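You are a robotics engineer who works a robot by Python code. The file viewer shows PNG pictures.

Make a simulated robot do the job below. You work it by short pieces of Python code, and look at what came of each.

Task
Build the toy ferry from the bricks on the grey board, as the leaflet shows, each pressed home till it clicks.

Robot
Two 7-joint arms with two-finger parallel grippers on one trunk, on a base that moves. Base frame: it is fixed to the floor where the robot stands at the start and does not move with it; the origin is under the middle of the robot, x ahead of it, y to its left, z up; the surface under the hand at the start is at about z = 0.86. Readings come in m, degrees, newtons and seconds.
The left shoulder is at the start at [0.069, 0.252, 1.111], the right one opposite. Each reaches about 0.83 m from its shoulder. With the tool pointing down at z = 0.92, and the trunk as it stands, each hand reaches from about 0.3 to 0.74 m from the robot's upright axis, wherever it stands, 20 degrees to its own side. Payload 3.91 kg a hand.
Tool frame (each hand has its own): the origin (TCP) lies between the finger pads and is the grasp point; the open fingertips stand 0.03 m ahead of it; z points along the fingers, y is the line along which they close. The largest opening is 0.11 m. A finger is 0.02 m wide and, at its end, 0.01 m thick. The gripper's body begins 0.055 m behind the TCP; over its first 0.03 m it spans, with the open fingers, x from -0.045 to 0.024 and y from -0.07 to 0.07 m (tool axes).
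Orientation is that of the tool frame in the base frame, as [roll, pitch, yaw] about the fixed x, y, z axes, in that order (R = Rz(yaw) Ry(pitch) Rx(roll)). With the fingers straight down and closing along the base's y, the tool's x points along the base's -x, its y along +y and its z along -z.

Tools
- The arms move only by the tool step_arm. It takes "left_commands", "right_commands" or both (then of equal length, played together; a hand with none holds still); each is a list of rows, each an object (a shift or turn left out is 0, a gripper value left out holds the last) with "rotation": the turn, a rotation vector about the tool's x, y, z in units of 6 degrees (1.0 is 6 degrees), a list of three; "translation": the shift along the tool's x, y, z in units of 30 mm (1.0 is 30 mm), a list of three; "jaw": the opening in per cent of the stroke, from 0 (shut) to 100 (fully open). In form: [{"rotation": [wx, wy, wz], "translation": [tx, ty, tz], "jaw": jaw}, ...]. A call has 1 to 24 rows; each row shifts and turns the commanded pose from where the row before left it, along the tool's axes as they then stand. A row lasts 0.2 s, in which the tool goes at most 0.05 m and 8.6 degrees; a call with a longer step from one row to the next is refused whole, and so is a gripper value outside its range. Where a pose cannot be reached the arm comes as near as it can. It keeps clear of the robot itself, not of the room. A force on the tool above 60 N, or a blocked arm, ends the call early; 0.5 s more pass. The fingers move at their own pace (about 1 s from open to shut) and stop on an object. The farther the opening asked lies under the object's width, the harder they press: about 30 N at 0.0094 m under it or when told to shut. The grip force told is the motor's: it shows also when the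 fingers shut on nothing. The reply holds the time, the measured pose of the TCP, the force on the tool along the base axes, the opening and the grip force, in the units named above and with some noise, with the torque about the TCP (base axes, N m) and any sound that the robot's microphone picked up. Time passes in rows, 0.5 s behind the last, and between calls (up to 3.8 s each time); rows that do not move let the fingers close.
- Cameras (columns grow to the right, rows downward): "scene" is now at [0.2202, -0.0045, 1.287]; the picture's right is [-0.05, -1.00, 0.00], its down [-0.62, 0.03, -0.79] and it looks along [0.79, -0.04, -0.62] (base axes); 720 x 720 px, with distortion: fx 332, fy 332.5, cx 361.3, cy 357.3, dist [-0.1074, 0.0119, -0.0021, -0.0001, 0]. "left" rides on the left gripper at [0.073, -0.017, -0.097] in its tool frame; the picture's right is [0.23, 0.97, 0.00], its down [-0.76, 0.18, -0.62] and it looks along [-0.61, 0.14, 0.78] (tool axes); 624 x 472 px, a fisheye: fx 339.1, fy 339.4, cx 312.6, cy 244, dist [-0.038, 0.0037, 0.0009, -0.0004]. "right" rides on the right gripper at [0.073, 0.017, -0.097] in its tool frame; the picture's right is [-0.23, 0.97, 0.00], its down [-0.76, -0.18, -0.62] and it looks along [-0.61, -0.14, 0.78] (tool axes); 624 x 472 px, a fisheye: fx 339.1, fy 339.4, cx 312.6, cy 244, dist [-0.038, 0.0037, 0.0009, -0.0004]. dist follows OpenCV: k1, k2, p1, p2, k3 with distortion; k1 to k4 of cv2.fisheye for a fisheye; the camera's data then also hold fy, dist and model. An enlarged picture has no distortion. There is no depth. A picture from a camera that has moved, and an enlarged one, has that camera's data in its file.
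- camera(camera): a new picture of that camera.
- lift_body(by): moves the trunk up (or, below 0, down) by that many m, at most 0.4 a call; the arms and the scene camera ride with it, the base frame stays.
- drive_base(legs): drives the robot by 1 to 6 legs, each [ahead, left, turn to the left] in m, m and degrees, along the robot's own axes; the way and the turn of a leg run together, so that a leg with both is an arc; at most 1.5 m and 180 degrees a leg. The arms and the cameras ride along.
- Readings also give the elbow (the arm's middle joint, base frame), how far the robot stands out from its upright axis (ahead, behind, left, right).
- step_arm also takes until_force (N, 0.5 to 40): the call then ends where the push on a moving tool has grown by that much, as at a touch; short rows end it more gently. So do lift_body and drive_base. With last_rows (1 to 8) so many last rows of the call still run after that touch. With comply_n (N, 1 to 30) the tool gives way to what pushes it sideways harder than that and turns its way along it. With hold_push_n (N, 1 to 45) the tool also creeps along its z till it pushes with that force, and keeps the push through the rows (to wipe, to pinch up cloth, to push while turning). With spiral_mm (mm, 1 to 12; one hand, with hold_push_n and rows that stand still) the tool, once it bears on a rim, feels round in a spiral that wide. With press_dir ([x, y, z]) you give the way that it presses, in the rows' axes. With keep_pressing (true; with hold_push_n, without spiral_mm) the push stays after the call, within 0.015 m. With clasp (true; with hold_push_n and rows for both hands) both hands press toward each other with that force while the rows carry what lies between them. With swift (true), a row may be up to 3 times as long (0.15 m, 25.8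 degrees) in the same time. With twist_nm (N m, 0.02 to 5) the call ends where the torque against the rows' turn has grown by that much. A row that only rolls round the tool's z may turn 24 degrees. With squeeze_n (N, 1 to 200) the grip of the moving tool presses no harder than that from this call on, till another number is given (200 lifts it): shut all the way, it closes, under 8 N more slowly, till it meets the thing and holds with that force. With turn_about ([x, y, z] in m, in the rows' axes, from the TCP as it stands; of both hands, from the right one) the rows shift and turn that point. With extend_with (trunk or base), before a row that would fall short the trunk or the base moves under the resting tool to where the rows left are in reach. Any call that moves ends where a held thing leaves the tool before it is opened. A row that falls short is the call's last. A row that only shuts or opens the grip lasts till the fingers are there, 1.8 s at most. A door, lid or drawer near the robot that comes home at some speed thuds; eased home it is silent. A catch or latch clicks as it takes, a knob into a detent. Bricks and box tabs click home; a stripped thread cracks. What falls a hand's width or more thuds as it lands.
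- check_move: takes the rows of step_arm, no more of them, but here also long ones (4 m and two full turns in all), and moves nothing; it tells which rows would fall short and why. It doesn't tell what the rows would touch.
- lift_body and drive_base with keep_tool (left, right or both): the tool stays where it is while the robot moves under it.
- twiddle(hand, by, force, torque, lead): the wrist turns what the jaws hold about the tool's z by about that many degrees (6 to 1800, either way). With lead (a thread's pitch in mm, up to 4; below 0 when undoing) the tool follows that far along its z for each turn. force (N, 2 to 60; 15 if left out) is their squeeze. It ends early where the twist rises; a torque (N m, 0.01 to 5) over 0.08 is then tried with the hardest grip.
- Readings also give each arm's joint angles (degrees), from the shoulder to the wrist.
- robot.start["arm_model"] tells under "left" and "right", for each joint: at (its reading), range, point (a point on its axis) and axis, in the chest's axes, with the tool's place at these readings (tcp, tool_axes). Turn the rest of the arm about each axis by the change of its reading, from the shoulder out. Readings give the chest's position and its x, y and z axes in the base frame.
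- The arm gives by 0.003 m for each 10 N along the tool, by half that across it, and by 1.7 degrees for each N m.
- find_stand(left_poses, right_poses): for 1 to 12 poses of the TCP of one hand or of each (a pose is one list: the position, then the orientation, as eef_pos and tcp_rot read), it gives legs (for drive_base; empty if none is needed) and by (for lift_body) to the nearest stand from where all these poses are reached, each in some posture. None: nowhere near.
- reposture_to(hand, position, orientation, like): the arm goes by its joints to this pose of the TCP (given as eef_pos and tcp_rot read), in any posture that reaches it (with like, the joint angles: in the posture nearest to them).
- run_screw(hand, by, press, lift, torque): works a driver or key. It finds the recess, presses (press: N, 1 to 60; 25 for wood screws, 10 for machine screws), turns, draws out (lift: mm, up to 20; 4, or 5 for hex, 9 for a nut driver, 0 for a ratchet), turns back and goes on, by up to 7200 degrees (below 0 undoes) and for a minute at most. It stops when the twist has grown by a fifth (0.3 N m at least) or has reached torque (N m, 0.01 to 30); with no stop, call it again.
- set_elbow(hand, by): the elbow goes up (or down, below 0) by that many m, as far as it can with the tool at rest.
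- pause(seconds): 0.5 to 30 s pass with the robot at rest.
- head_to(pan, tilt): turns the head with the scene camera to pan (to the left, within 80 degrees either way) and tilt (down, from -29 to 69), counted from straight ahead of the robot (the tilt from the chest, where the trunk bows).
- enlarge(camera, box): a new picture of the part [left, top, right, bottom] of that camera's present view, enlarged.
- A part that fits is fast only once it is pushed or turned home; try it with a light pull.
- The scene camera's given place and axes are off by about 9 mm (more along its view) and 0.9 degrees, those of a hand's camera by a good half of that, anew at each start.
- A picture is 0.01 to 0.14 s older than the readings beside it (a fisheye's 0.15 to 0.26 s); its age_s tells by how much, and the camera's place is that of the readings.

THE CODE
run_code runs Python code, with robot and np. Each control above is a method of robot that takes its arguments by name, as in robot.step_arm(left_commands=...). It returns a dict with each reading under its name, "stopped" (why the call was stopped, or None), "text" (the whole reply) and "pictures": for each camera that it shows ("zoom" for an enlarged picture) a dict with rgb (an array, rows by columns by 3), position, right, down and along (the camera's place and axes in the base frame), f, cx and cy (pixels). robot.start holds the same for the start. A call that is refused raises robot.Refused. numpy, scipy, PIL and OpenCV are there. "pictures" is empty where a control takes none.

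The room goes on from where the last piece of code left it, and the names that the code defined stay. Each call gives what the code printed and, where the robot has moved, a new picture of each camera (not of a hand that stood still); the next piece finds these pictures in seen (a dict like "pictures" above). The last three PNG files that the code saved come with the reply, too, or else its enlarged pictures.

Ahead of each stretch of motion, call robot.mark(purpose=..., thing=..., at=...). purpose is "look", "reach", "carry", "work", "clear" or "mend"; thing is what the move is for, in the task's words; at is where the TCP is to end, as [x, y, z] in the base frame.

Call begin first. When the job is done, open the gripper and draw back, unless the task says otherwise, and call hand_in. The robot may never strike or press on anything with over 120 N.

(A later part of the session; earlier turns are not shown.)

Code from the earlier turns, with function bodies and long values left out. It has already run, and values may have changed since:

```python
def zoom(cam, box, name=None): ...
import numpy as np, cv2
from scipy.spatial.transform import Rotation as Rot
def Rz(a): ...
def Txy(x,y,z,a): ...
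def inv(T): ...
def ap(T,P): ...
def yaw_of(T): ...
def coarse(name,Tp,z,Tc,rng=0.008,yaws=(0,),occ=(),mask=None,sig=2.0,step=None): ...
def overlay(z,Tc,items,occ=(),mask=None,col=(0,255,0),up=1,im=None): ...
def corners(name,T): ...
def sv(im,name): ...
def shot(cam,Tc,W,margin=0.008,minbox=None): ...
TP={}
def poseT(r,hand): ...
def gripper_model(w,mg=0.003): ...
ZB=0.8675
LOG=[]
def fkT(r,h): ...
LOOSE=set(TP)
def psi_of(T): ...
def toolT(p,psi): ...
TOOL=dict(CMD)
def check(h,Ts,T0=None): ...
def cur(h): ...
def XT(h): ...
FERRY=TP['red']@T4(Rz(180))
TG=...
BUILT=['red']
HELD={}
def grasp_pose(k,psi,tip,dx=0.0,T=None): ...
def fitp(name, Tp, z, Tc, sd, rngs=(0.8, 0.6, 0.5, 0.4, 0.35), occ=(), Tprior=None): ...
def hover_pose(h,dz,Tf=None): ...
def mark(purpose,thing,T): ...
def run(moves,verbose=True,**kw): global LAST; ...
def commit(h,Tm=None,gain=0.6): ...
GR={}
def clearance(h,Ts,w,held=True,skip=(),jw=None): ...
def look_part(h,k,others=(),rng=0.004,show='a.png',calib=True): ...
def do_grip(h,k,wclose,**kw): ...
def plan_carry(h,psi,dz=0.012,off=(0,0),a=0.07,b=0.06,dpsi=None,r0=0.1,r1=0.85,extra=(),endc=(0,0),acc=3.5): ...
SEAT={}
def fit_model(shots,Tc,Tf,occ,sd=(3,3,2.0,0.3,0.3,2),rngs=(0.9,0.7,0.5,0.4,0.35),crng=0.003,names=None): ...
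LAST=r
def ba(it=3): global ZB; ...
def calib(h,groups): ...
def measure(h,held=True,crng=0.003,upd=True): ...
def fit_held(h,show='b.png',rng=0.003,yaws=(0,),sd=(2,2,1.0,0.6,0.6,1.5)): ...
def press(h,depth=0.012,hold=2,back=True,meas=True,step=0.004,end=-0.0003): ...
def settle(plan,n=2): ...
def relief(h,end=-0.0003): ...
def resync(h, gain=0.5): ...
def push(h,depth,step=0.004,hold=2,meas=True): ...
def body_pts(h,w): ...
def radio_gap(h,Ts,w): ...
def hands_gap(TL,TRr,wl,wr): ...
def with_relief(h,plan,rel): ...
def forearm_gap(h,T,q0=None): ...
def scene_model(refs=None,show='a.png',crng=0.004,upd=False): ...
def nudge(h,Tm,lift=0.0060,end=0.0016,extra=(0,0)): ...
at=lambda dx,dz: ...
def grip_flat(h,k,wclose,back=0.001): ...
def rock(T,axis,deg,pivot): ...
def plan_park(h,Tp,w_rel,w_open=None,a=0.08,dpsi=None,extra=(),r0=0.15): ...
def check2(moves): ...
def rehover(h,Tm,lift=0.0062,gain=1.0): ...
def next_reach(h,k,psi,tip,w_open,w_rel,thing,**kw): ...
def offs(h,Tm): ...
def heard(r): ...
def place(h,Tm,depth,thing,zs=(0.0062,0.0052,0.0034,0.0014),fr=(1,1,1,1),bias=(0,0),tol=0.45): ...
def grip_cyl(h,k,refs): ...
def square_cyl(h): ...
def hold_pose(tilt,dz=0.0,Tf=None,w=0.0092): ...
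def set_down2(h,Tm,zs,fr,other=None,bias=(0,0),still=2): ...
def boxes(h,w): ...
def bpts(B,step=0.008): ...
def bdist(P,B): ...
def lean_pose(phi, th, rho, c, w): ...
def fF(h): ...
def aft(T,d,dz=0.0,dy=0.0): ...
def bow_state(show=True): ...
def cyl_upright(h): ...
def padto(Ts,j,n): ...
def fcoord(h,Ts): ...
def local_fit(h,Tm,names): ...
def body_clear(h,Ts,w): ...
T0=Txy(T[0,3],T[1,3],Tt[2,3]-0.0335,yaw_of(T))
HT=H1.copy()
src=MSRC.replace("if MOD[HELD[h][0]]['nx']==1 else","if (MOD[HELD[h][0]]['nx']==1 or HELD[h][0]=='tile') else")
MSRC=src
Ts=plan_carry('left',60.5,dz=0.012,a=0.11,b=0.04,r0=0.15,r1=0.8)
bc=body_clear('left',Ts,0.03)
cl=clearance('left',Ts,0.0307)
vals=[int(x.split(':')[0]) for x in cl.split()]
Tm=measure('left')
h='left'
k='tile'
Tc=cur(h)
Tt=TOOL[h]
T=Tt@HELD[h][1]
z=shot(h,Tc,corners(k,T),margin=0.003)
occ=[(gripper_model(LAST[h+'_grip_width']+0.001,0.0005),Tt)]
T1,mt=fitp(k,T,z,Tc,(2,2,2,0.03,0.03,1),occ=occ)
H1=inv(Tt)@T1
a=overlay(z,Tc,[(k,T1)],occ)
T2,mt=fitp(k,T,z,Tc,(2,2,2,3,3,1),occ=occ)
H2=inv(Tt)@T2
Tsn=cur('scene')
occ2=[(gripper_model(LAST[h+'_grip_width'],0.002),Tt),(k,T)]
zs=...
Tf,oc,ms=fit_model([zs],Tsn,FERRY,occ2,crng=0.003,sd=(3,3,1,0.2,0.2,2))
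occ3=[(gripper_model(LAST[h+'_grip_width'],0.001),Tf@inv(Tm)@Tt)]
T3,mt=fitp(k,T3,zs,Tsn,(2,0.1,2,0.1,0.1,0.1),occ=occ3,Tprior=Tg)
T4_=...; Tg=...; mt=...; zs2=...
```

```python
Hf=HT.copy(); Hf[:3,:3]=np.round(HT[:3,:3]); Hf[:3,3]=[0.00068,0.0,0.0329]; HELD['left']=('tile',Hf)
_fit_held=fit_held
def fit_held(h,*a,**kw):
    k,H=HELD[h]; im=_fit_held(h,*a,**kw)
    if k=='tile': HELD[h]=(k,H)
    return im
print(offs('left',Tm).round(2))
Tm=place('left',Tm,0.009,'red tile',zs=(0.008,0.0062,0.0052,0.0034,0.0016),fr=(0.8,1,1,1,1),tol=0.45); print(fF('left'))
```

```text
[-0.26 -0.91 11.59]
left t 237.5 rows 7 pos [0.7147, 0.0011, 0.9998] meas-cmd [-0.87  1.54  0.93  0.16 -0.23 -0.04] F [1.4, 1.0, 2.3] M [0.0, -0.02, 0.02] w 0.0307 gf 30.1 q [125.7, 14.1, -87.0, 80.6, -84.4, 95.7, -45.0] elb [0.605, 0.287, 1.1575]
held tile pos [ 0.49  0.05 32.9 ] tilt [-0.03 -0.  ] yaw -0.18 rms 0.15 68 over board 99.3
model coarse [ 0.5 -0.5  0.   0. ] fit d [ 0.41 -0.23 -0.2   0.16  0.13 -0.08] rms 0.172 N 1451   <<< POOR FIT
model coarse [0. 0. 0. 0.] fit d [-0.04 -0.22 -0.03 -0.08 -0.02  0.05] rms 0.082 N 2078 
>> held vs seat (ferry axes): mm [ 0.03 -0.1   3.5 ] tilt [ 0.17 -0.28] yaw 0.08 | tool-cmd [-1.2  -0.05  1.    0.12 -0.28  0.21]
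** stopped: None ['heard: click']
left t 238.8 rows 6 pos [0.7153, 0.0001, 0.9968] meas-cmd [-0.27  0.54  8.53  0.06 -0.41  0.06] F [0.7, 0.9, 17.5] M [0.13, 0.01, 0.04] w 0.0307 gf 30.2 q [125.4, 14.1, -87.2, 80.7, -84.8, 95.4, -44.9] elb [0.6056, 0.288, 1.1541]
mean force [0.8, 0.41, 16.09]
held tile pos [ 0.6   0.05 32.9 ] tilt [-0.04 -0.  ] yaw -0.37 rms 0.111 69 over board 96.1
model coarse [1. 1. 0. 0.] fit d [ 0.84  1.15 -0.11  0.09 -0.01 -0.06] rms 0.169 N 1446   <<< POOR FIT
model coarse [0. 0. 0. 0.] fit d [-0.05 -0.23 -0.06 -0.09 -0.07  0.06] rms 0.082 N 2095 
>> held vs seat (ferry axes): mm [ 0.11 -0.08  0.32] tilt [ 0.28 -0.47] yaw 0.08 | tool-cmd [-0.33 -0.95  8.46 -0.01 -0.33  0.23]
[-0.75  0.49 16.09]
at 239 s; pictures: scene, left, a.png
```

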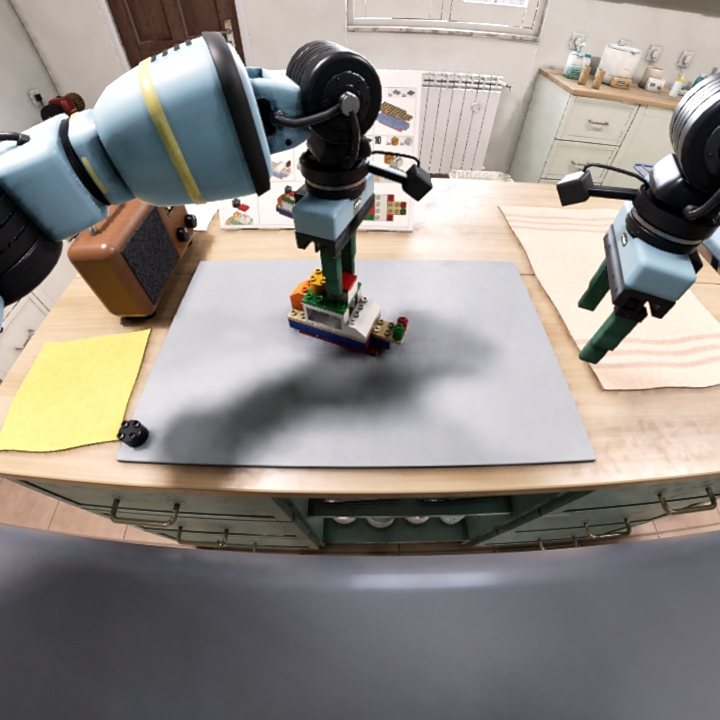

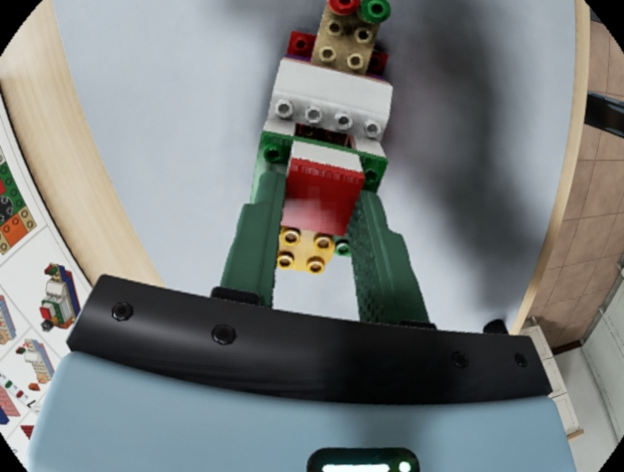

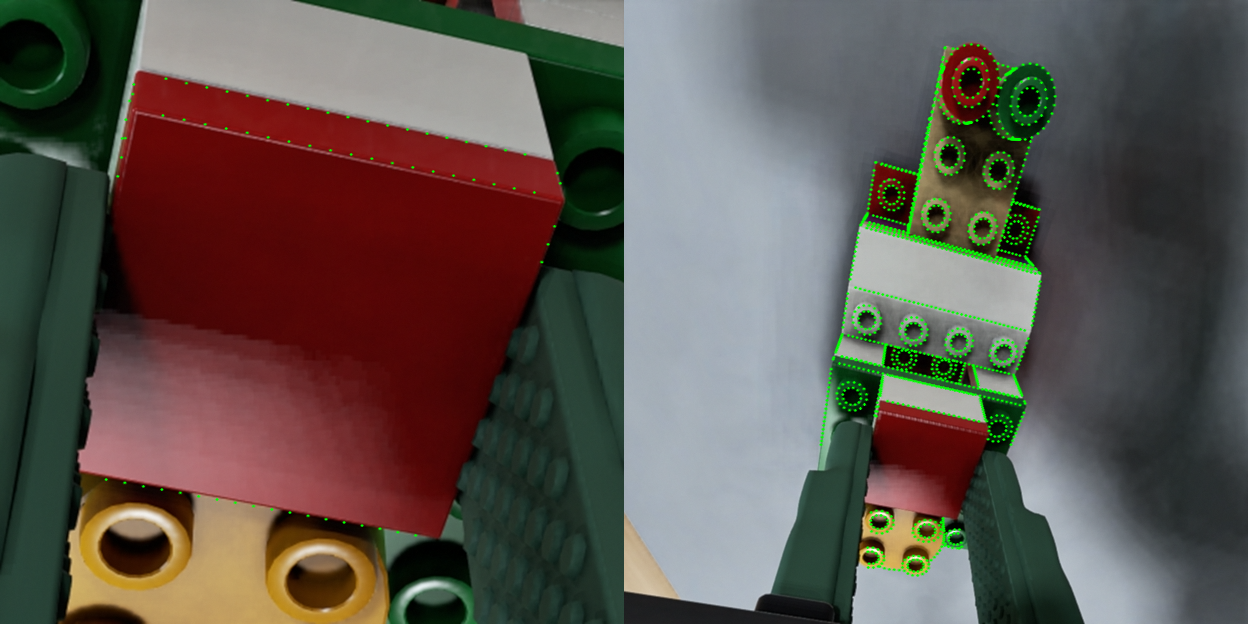

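```python
commit('left')
pl=next_reach('left','black',yaw_of(TP['black']),0.0105,0.047,0.042,'',a=0.06,b=0.06,above=0.012,r0=0.25,r1=0.9)
for T,j in zip(*pl): print('L',(ap(inv(FERRY),ap(T,[0,0,0.032]))*1000).round(1),round(psi_of(T),1),j)
bc=body_clear('left',pl[0],0.047); print(bc); cl=clearance('left',pl[0],0.03,held=False,jw=pl[1]); print(cl); print(forearm_gap('left',pl[0][-1]),forearm_gap('left',grasp_pose('black',*GR['black']))); print(radio_gap('left',pl[0],0.047))
i0=[i for i,j in enumerate(pl[1]) if j][0]
vals=[int(x.split(':')[0]) for x in cl.split()][i0:]
assert min(vals)>=3 and min(bc)>20 and 'every row' in check('left',pl[0]+[grasp_pose('black',*GR['black'])])
mark('reach','black round brick (funnel top)',grasp_pose('black',*GR['black']))
r=run({'left':settle(pl,3)})
T1=look_part('left','black',calib=False,show='a.png'); resync('left',0.5)
sv(zoom('scene',[275,250,420,375])['rgb'],'c.png')
```

```text
rows 14 clear 4:tile 4:white22 4:tile 9:tile 24:tile 28:tile 43:yellow 67:green 98:green 81:black 57:black 36:black 20:black 14:black
every row is in reach
L [-1.3 -0.1 92.9] 60.1 None
L [-1.3 -0.1 97.3] 60.1 None
L [-1.3 -0.1 97.3] 60.1 0.042
L [ -1.4  -0.2 105. ] 60.1 None
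L [ -8.2 -10.6 123.1] 60.1 None
L [-29.  -42.5 128.5] 60.1 None
L [-50.  -74.7 125.6] 61.2 None
L [ -70.9 -106.7  119.7] 64.7 None
L [ -91.6 -138.5  111.7] 68.9 None
L [-112.1 -169.8  102. ] 73.6 None
L [-132.3 -200.7   90.5] 78.1 None
L [-152.  -230.9   76.4] 82.0 None
L [-170.4 -259.2   57.7] 84.4 0.047
L [-179.1 -272.4   41. ] 84.4 None
L [-180.  -273.9   33.5] 84.4 None
[73, 77, 77, 85, 103, 108, 106, 108, 116, 134, 148, 161, 174, 180, 179]
0:white22 0:white22 4:white22 4:tile 9:tile 24:tile 28:tile 43:yellow 67:green 98:green 81:black 57:black 36:black 20:black 14:black
(np.float64(0.0), array([121.,  73., -91., 137., -88.,  91., -24.]), array([0.439, 0.571, 1.119]), 'axis to radio mm', 253) (np.float64(0.0), array([118.,  73., -93., 136., -93.,  88., -24.]), array([0.439, 0.571, 1.112]), 'axis to radio mm', 243)
[275, 275, 275, 277, 272, 249, 228, 205, 180, 162, 149, 141, 146, 151, 152]
left t 242.7 rows 18 pos [0.5659, 0.2918, 0.9318] meas-cmd [-0.55  1.27 -1.38 -0.11 -0.09 -0.2 ] F [-0.1, 0.7, 0.4] M [0.01, 0.03, 0.01] w 0.0464 gf 0.0 q [117.7, 73.9, -88.3, 136.9, -89.6, 90.7, -24.8] elb [0.439, 0.5713, 1.1179]
part black seen-map [-0.11  0.11 -0.6  -0.05  0.04 -0.09] rms 0.082 209 | tool-cmd [-0.5   0.11 -1.26 -0.27 -0.2  -0.06]
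at 243 s; pictures: scene, left, a.png, c.png
```

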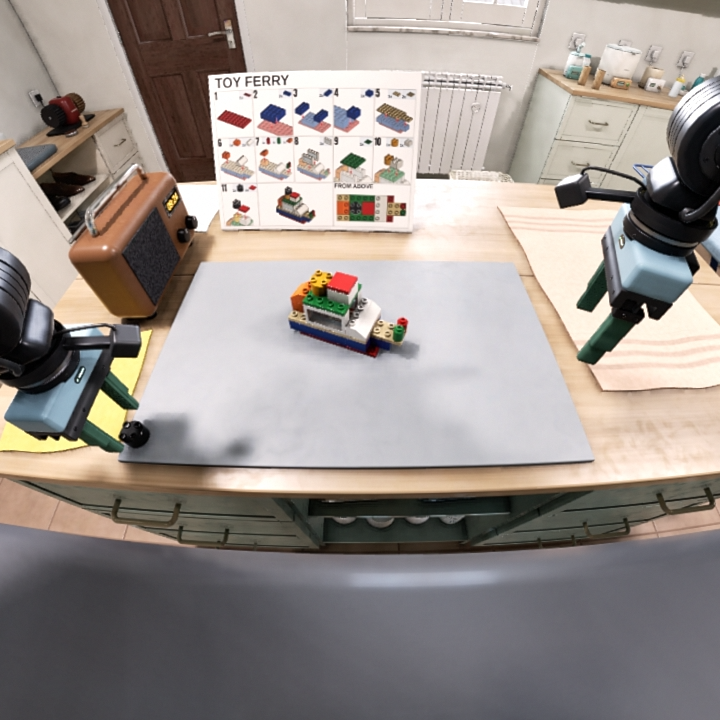

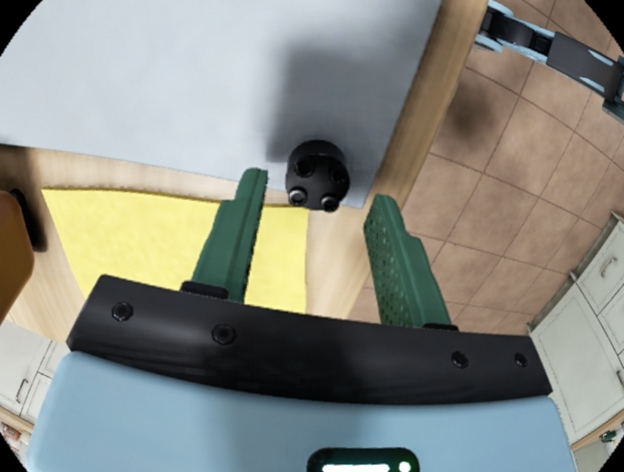

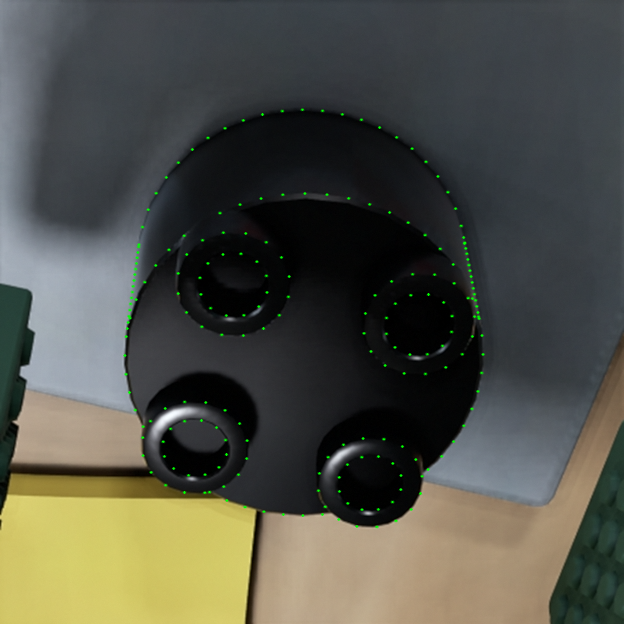

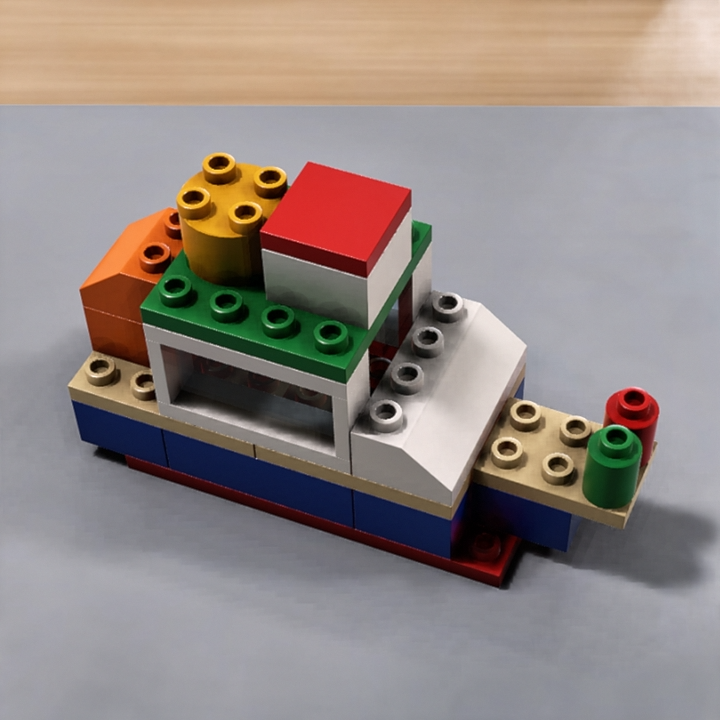

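```python
r=do_grip('left','black',0.0185)
print('z over board: vis',(TOOL['left'][2,3]-ZB)*1000,'read',(poseT(LAST,'left')[2,3]-ZB)*1000,'fk',(fkT(LAST,'left')[2,3]-ZB)*1000)
assert 0.028<LAST['left_grip_width']<0.033
resync('left',0.5)
Ts=plan_carry('left',60.5,dz=0.014,off=(-0.003,0),a=0.11,b=0.035,endc=(-0.008,0),r0=0.15,r1=0.8)
fcoord('left',Ts); bc=body_clear('left',Ts,0.03); print(bc,radio_gap('left',Ts,0.03))
cl=clearance('left',Ts,0.0302); vals=[int(x.split(':')[0]) for x in cl.split()]
assert min(vals)>=6 and min(vals[:-2])>=14 and min(bc)>=18
mark('carry','black round brick (funnel top)',hover_pose('left',0))
r=run({'left':settle((Ts,None),4)})
Tm=measure('left'); Tl=local_fit('left',Tm,['green','white22','yellow','tile'])
```

```text
grip clear 10:black 7:black 7:black 7:black
left t 244.3 rows 5 pos [0.5681, 0.2909, 0.9086] meas-cmd [ 1.48  0.03  0.43 -0.33 -0.27 -0.14] F [-0.2, 0.1, 0.0] M [0.03, 0.0, 0.03] w 0.03 gf 30.4 q [114.4, 73.6, -89.9, 136.5, -93.6, 88.1, -24.9] elb [0.4372, 0.5734, 1.1103]
held black pos [-0.38  0.14 40.48] tilt [-0.03 -0.2 ] yaw -0.22 rms 0.086 170 over board 0.3
z over board: vis 40.81968107274181 read 40.91695961446795 fk 40.03047739001042
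rows 13 clear 232:tanB 232:tanB 227:tanB 203:tanB 174:tanB 142:green 108:green 75:green 47:yellow 26:yellow 23:yellow 13:tile 8:tile
every row is in reach
[-180.9 -273.8    5.7] 84.3
[-180.4 -272.9   22.5] 84.3
[-176.2 -264.5   48.7] 84.3
[-163.1 -238.7   74.9] 81.8
[-147.1 -207.2   91.8] 77.9
[-130.1 -173.9  103.9] 73.4
[-112.6 -139.8  113. ] 68.8
[ -94.8 -105.4  119.8] 64.5
[-76.7 -70.8 124.5] 61.0
[-58.2 -36.2 126.3] 60.1
[-44.5 -11.9 123.8] 60.1
[-36.5  -0.6 115.4] 60.1
[-3.5e+01 -1.0e-01  1.1e+02] 60.1
[173, 177, 179, 173, 162, 149, 131, 120, 118, 116, 112, 104, 98] [152, 151, 147, 139, 141, 151, 164, 186, 206, 225, 241, 249, 248]
left t 247.8 rows 17 pos [0.7318, 0.0297, 1.0178] meas-cmd [-0.45  1.26 -0.36 -0.17  0.1   0.04] F [-0.1, 1.0, -0.1] M [0.02, -0.02, -0.01] w 0.0299 gf 30.1 q [125.9, 17.4, -83.7, 79.8, -84.7, 99.3, -48.7] elb [0.6062, 0.3037, 1.1548]
held black pos [-0.4   0.27 40.41] tilt [ 0.13 -0.39] yaw -0.23 rms 0.091 169 over board 109.2
model coarse [0. 0. 0. 0.] fit d [ 0.22 -0.14  0.81 -0.1  -0.02  0.08] rms 0.143 N 1396   <<< POOR FIT
model coarse [0. 0. 0. 0.] fit d [-0.06 -0.   -0.1   0.11  0.01 -0.  ] rms 0.079 N 2351 
>> held vs seat (ferry axes): mm [-1.76 -1.07 12.47] tilt [-0.11  0.34] yaw 0.11 | tool-cmd [-1.54 -0.52 -0.9  -0.25  0.07  0.19]
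model coarse [0. 0. 0. 0.] fit d [-0.05  0.03 -0.02  0.03  0.03 -0.04] rms 0.072 N 642 
local offs [-1.76 -1.07 12.47]
at 248 s; pictures: scene, left, a.png, b.png
```

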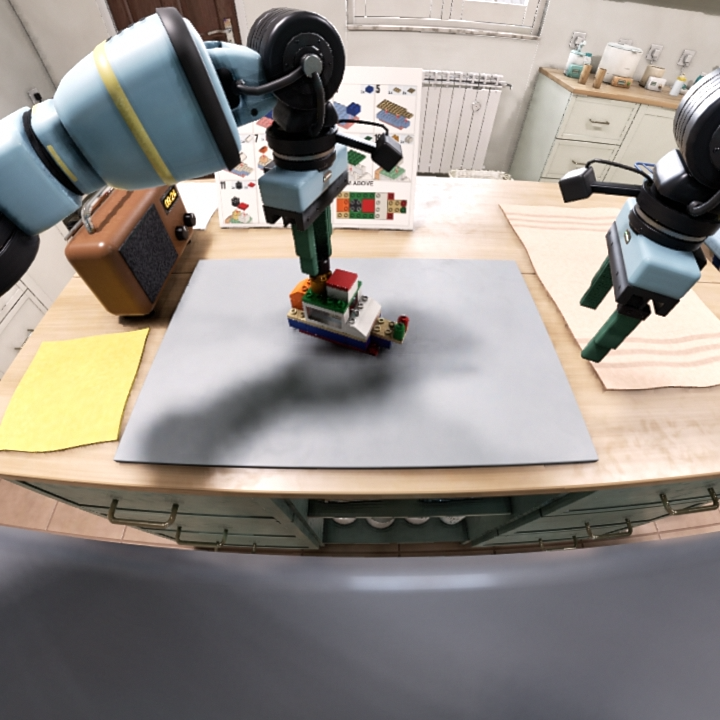

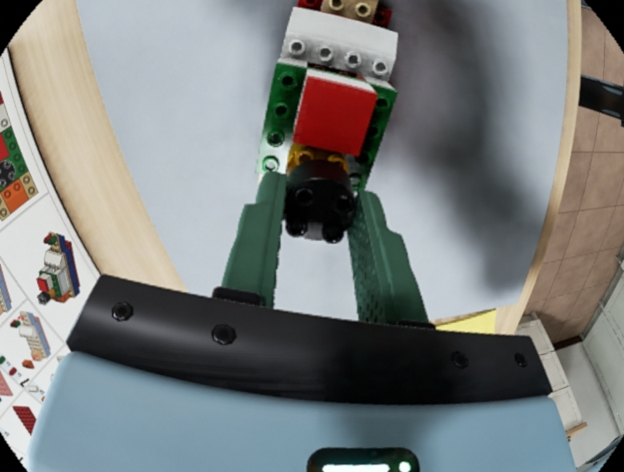

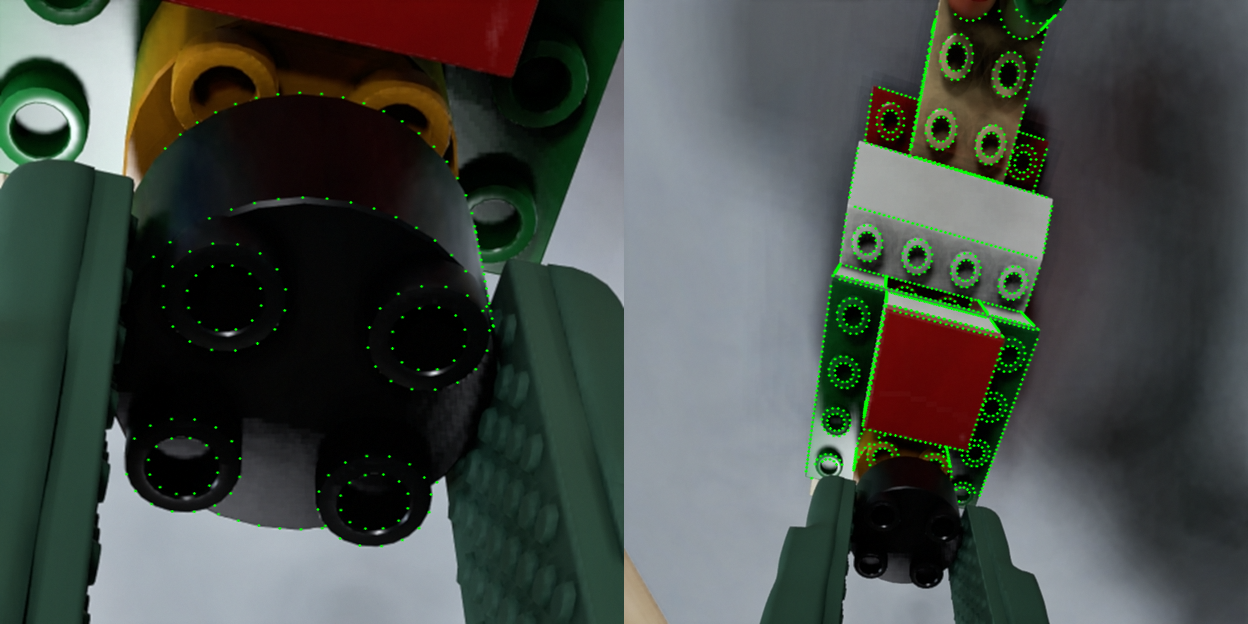

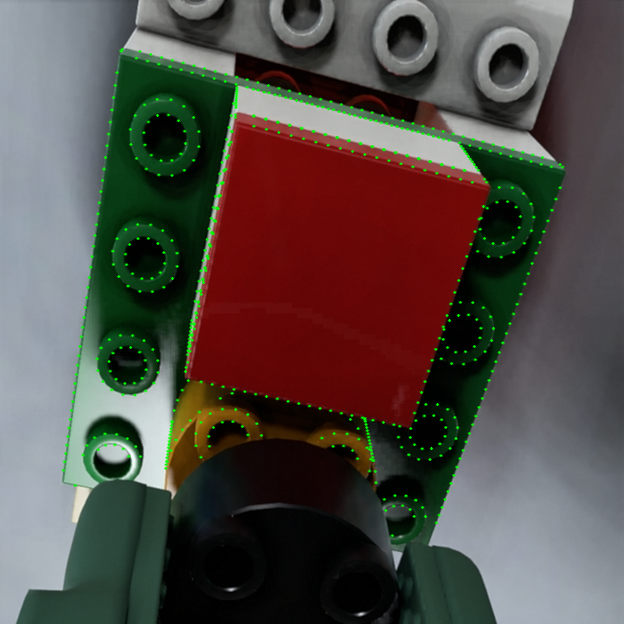

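```python
k,H=HELD['left']; Rr=np.round(H[:3,:3]); dy=Rot.from_matrix(Rr.T@H[:3,:3]).as_rotvec()[2]; H2=H.copy(); H2[:3,:3]=Rr@Rz(np.degrees(dy)); H2[1,3]=0.00018; HELD['left']=(k,H2)
print(offs('left',Tm).round(2))
Tm=place('left',Tm,0.009,'black round brick (funnel top)',zs=(0.0098,0.0078,0.0064,0.0054,0.0036,0.0018),fr=(0.6,0.95,1,1,1,1),tol=0.45); print(fF('left'))
```

```text
[-1.75 -0.98 12.47]
left t 249.5 rows 8 pos [0.732, 0.0261, 1.0084] meas-cmd [ 0.36 -0.27  1.37  0.12 -0.01  0.12] F [0.3, 0.0, 3.1] M [-0.01, 0.05, 0.0] w 0.0299 gf 29.6 q [125.3, 16.7, -84.3, 79.4, -85.5, 98.8, -48.7] elb [0.6046, 0.3037, 1.1521]
held black pos [-0.37  0.21 40.45] tilt [ 0.08 -0.3 ] yaw -0.2 rms 0.106 169 over board 99.5
model coarse [ 0. -1.  0.  0.] fit d [-0.2  -0.97 -0.02  0.1  -0.02  0.02] rms 0.166 N 1367   <<< POOR FIT
model coarse [0. 0. 0. 0.] fit d [-0.06 -0.12 -0.24  0.02 -0.02  0.01] rms 0.077 N 2156 
>> held vs seat (ferry axes): mm [0.13 1.55 3.74] tilt [0.26 0.43] yaw 0.12 | tool-cmd [-0.56 -0.68  0.56 -0.05 -0.01  0.31]
NOT ENTERED, no press
[-0.24  0.31  2.65]
at 250 s; pictures: scene, left, a.png
```

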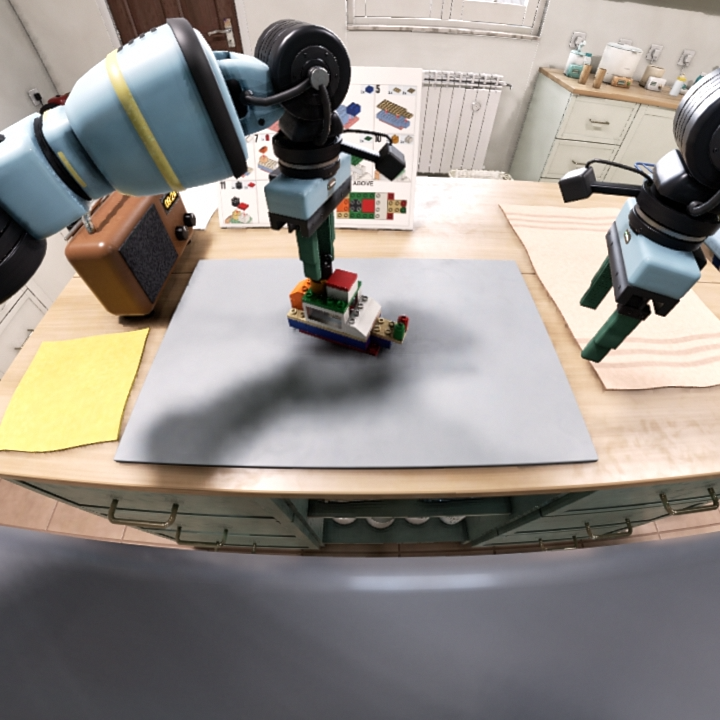

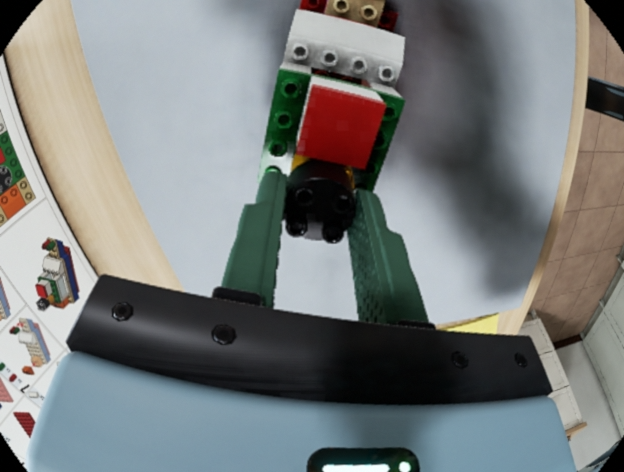

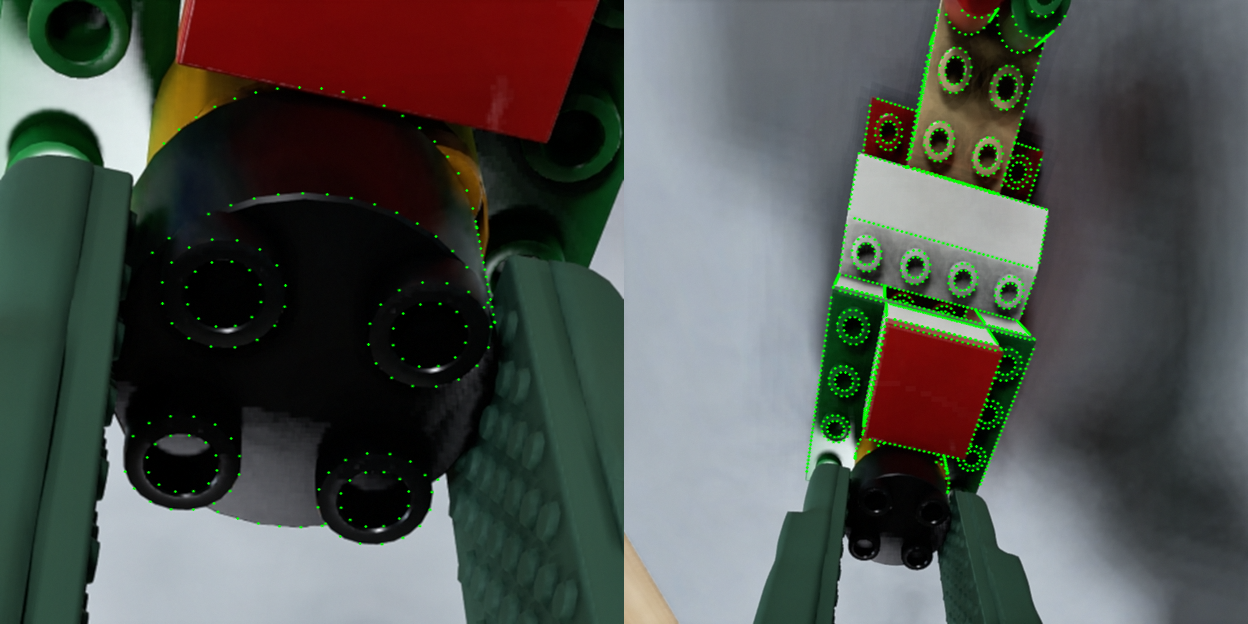

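```python
mark('mend','black round brick, 1.5 mm off its studs',SEAT['left'])
Tm=nudge('left',Tm,lift=0.0062,end=0.0018); o=offs('left',Tm); print(fF('left'))
if np.hypot(o[0],o[1])<0.45 and o[2]<3.7:
    mark('work','black round brick (funnel top)',SEAT['left']); Tm=push('left',0.009,step=0.0037); print(fF('left'))
```

```text
left t 250.8 rows 6 pos [0.7303, 0.0265, 1.0076] meas-cmd [ 0.11 -1.05  0.57  0.12 -0.01  0.34] F [0.2, 0.4, 2.3] M [-0.02, -0.01, 0.01] w 0.0299 gf 30.4 q [125.2, 17.1, -84.3, 80.1, -85.5, 98.7, -48.3] elb [0.6065, 0.305, 1.1497]
held black pos [-0.35  0.24 40.33] tilt [ 0.13 -0.37] yaw -0.29 rms 0.098 162 over board 98.3
model coarse [0.5 0.  0.  0. ] fit d [ 0.49  0.02 -0.48  0.07  0.08  0.19] rms 0.166 N 1354   <<< POOR FIT
model coarse [0. 0. 0. 0.] fit d [-0.04 -0.18 -0.37 -0.03 -0.06  0.04] rms 0.079 N 2246 
>> held vs seat (ferry axes): mm [-0.05 -0.13  3.16] tilt [0.35 0.48] yaw 0.02 | tool-cmd [-0.54 -1.66 -0.7   0.06 -0.02  0.46]
[-0.36  0.07  2.  ]
** stopped: None ['heard: click']
left t 251.9 rows 5 pos [0.7309, 0.0288, 1.0042] meas-cmd [ 0.71  1.25  7.97 -0.03 -0.27  0.24] F [0.8, 0.9, 17.5] M [0.03, 0.1, 0.0] w 0.0299 gf 30.1 q [124.8, 17.3, -84.4, 80.3, -86.0, 98.3, -48.3] elb [0.6056, 0.3053, 1.1469]
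mean force [-1.14, 1.02, 15.47]
held black pos [-0.34  0.24 40.34] tilt [-0.03 -0.33] yaw -0.25 rms 0.08 156 over board 96.1
model coarse [-0.5  0.5  0.   0. ] fit d [-0.41  0.4   0.59 -0.04  0.02  0.12] rms 0.159 N 1352   <<< POOR FIT
model coarse [0. 0. 0. 0.] fit d [-0.07 -0.05 -0.29  0.11 -0.03  0.  ] rms 0.078 N 2345 
>> held vs seat (ferry axes): mm [-0.1  -0.14 -0.24] tilt [0.17 0.14] yaw -0.08 | tool-cmd [-0.06 -1.02  7.84 -0.14 -0.27  0.43]
[-0.33 -1.49 15.47]
at 252 s; pictures: scene, left, a.png
```

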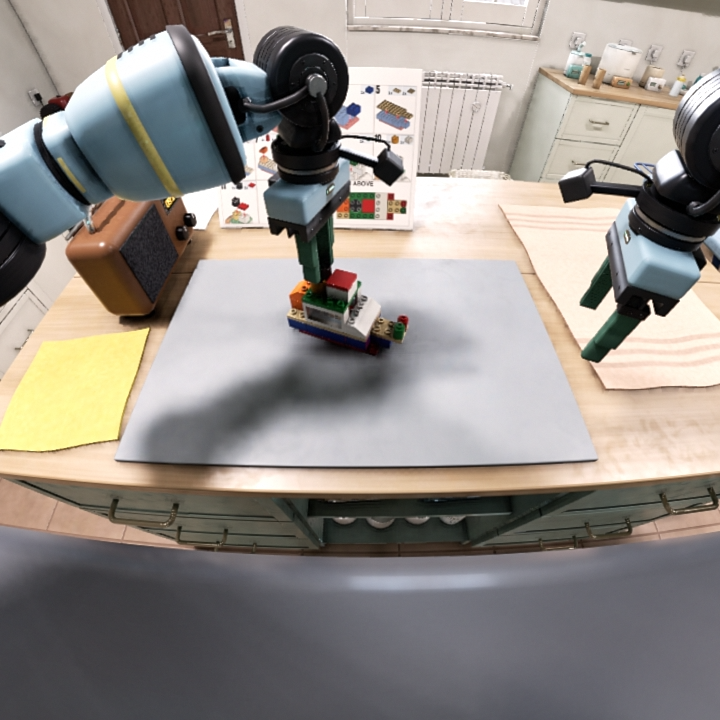

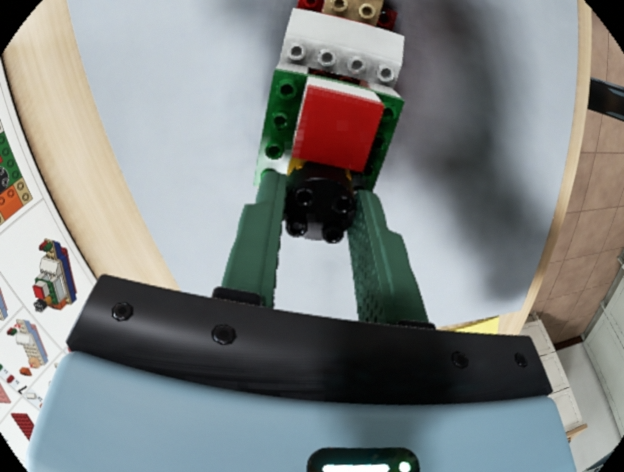

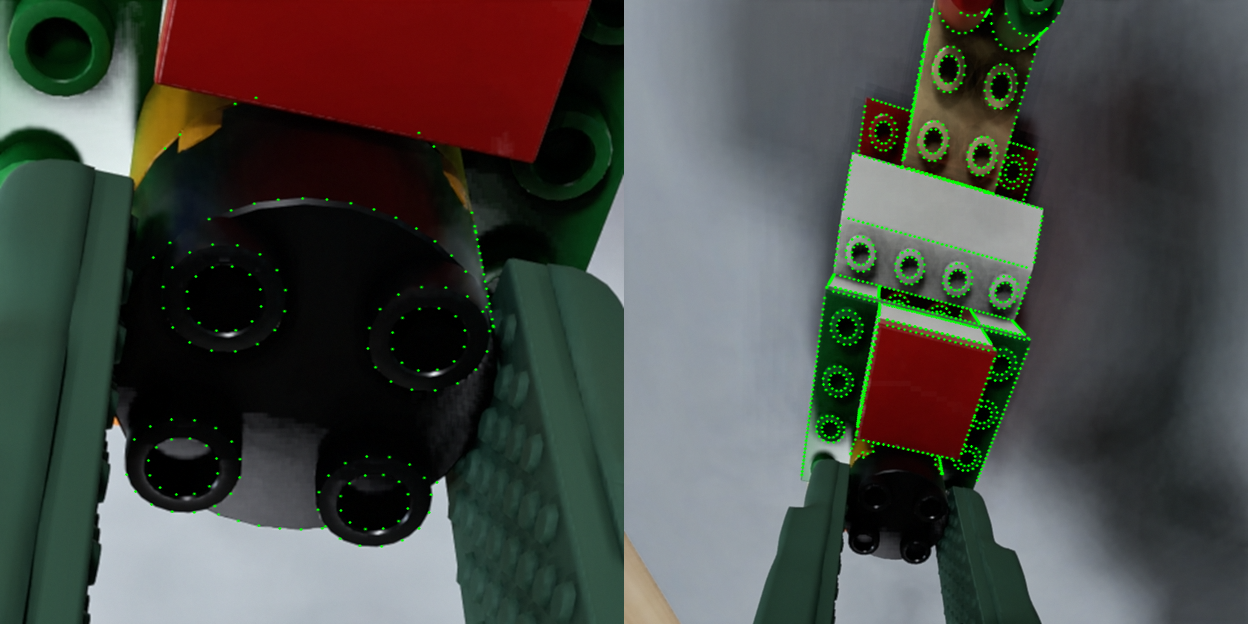

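```python
commit('left')
Tp=toolT([0.62,0.22,1.06],60.5)
pl=plan_park('left',Tp,0.044,w_open=0.076,a=0.06)
for T,j in zip(*pl): print('L',(ap(inv(FERRY),ap(T,[0,0,0.032]))*1000).round(1),j)
cl=clearance('left',pl[0],0.03,held=False,jw=pl[1]); i0=[i for i,j in enumerate(pl[1]) if j][0]; vals=[int(x.split(':')[0]) for x in cl.split()][i0:]
print(radio_gap('left',pl[0],0.076),forearm_gap('left',Tp))
assert min(vals)>=3 and 'every row' in check('left',pl[0])
mark('clear','finished toy ferry',Tp)
r=run({'left':pl})
for r_ in LOG:
    e=[l for l in r_['text'].split('\n') if l.startswith('heard')]
    if e: print(r_['clock'],e)
Tf=scene_model(show='a.png',upd=True)
sv(zoom('scene',[262,178,326,228])['rgb'],'c.png')
```

```text
rows 12 clear 5:yellow 5:black 5:black 5:black 3:black 21:black 35:black 46:black 72:black 105:black 136:black 155:black
every row is in reach
L [-32.8  -0.6 100.9] None
L [-32.8  -0.6 105.3] None
L [-32.8  -0.6 105.3] 0.044
L [-32.9  -0.6 112.9] None
L [-36.1  -6.  134.4] None
L [-53.1 -34.6 151.6] None
L [-72.3 -66.9 157.5] None
L [-91.7 -99.5 160. ] 0.076
L [-111.2 -132.2  160.9] None
L [-130.6 -164.9  160.8] None
L [-142.3 -184.5  160.5] None
L [-146.2 -191.1  160.3] None
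[246, 247, 247, 248, 251, 237, 221, 205, 190, 172, 163, 161] (np.float64(0.0), array([130.,  54., -78., 119., -73., 105., -43.]), array([0.522, 0.499, 1.16 ]), 'axis to radio mm', 278)
left t 254.8 rows 12 pos [0.6185, 0.2192, 1.0615] meas-cmd [-1.5 -0.8  1.5 -0.  -0.   0.1] F [-0.1, -0.4, -0.1] M [0.02, 0.0, -0.03] w 0.0761 gf 0.0 q [133.5, 53.7, -81.1, 118.8, -72.1, 103.7, -43.4] elb [0.5182, 0.4971, 1.1714]
13.7 ['heard: click']
27.1 ['heard: click']
40.6 ['heard: click']
50.8 ['heard: click']
70.0 ['heard: click']
87.1 ['heard: click']
98.0 ['heard: click']
113.3 ['heard: click']
124.2 ['heard: click']
134.5 ['heard: click']
145.9 ['heard: click']
160.0 ['heard: pop']
162.8 ['heard: click, click']
175.5 ['heard: click']
188.8 ['heard: click']
195.9 ['heard: click']
208.1 ['heard: click']
215.2 ['heard: click']
226.3 ['heard: click']
238.8 ['heard: click']
251.9 ['heard: click']
model coarse [ 0.5 -1.   1.5  0. ] fit d [ 0.13 -0.47  0.62  0.   -0.    0.09] rms 0.116 N 2652
at 255 s; pictures: scene, left, a.png, b.png, c.png
```

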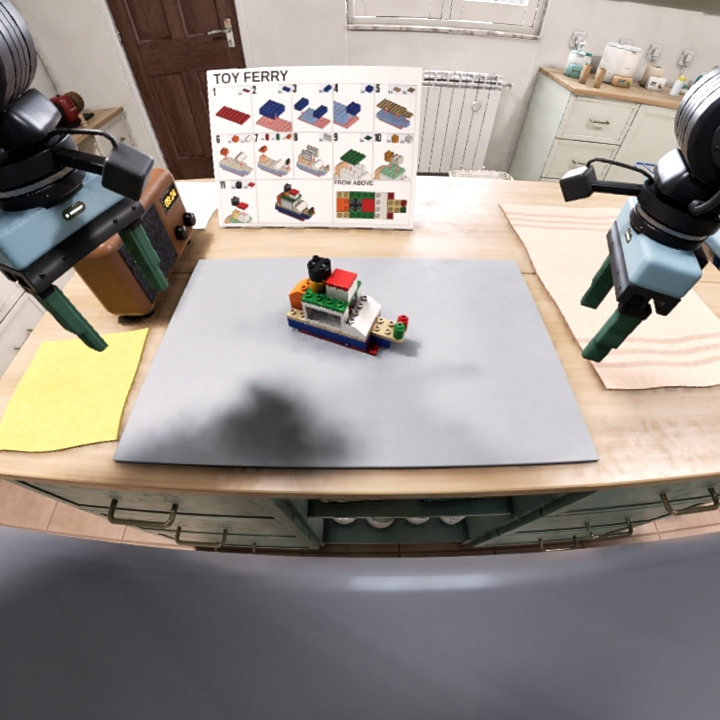

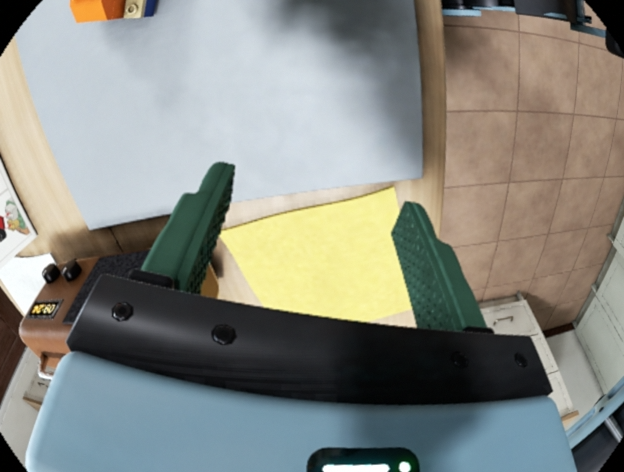

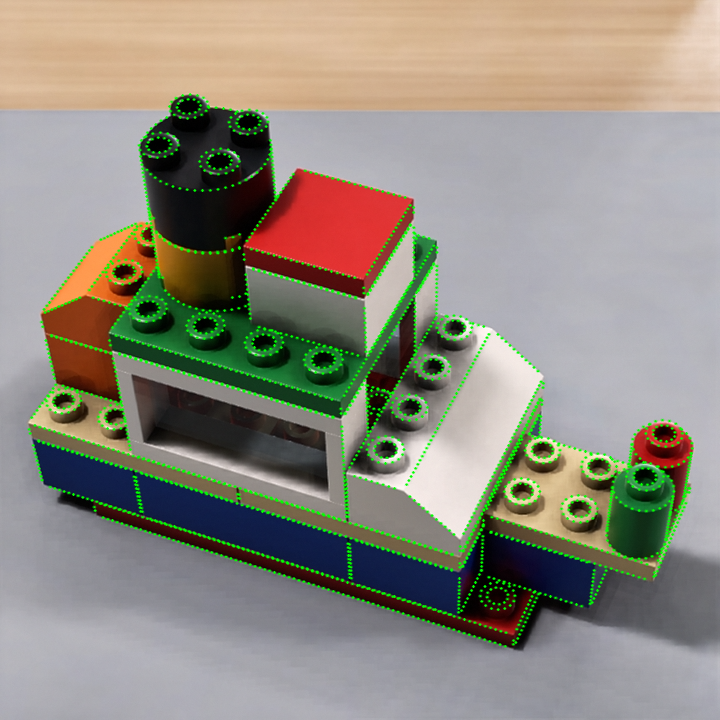

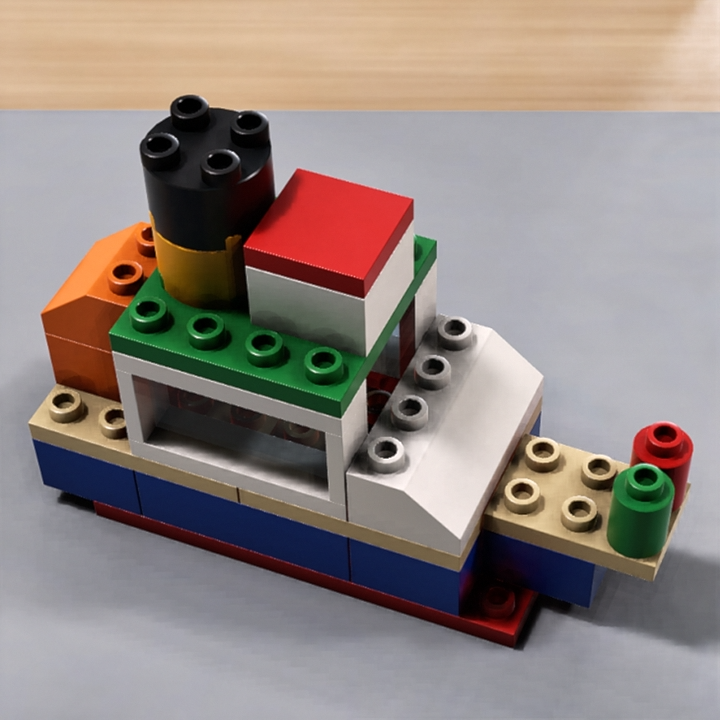

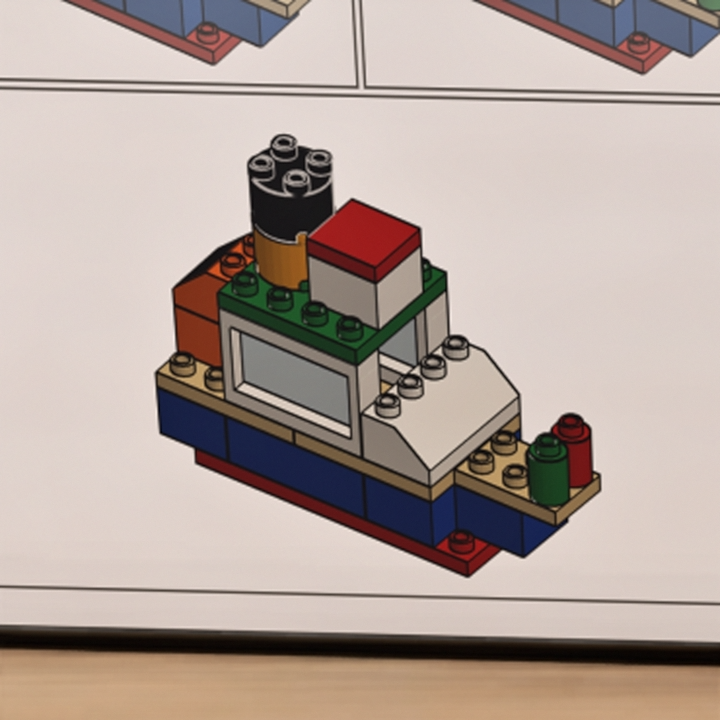

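```python
Tsn=cur('scene'); zs=shot('scene',Tsn,np.vstack([corners(q,FERRY@TG[q]) for q in('slopeW','blue22','tan23','cylR','cylG','blueD')]),margin=0.004)
Th,_,_=fit_model([zs],Tsn,Tf,[],crng=0,rngs=(0.7,0.5,0.35),sd=(2,2,1,0.2,0.2,1),names=[k for k in BUILT if k not in('blue22','tan23','cylR','cylG')])
Tb,oc,_=fit_model([zs],Tsn,Th,[],crng=0,rngs=(0.9,0.7,0.5,0.35),sd=(2,0.3,2,0.3,3,0.3),names=['blue22','tan23','cylR','cylG'])
E=inv(Th)@Tb; print('bow rot',np.degrees(Rot.from_matrix(E[:3,:3]).as_rotvec()).round(2),'root',(ap(E,[.056,0,.0064])*1000-[56,0,6.4]).round(2),'tip',(ap(E,[.088,0,.032])*1000-[88,0,32]).round(2))
sv(zs['rgb'],'a.png'); sv(robot.start['pictures']['scene']['rgb'],'b.png'); print(LOOSE, len(BUILT))
```

```text
model coarse [0. 0. 0. 0.] fit d [ 0.2  -0.43  0.41  0.01  0.01  0.04] rms 0.091 N 1348 
model coarse [0. 0. 0. 0.] fit d [-0.22  0.27  0.43  0.    0.48 -0.13] rms 0.086 N 471 
bow rot [ 0.    0.48 -0.13] root [-0.17  0.14 -0.04] tip [ 0.05  0.07 -0.31]
set() 21
at 255 s; pictures: a.png, b.png
```

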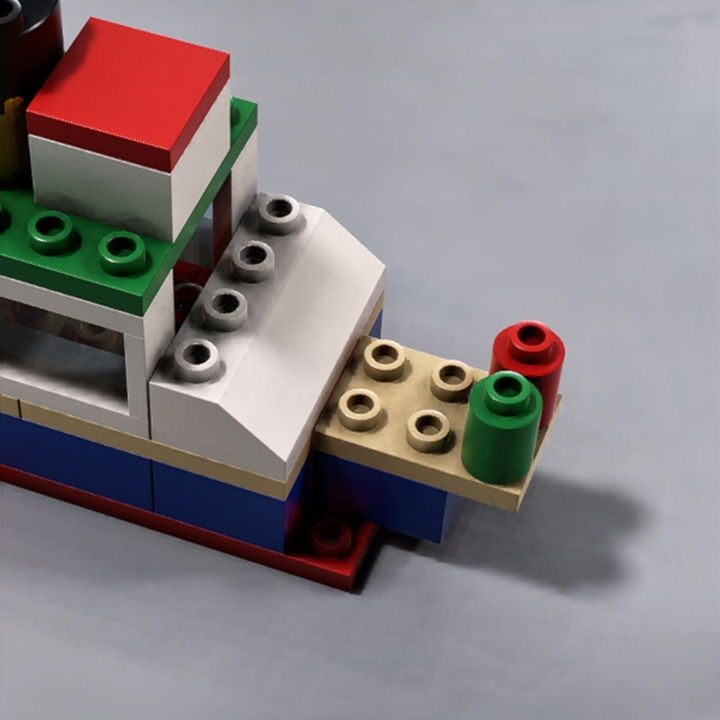

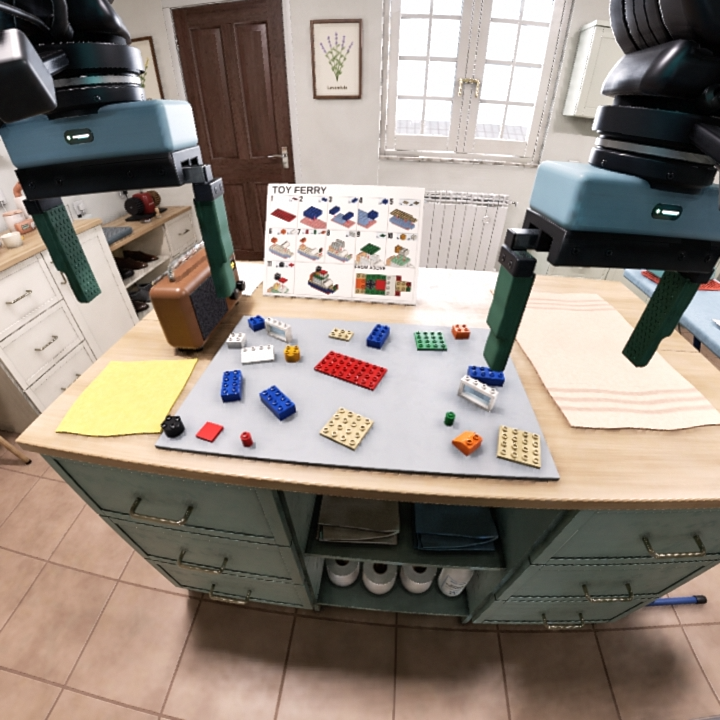

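Request:
hand_in()

```text
Handed in.
```

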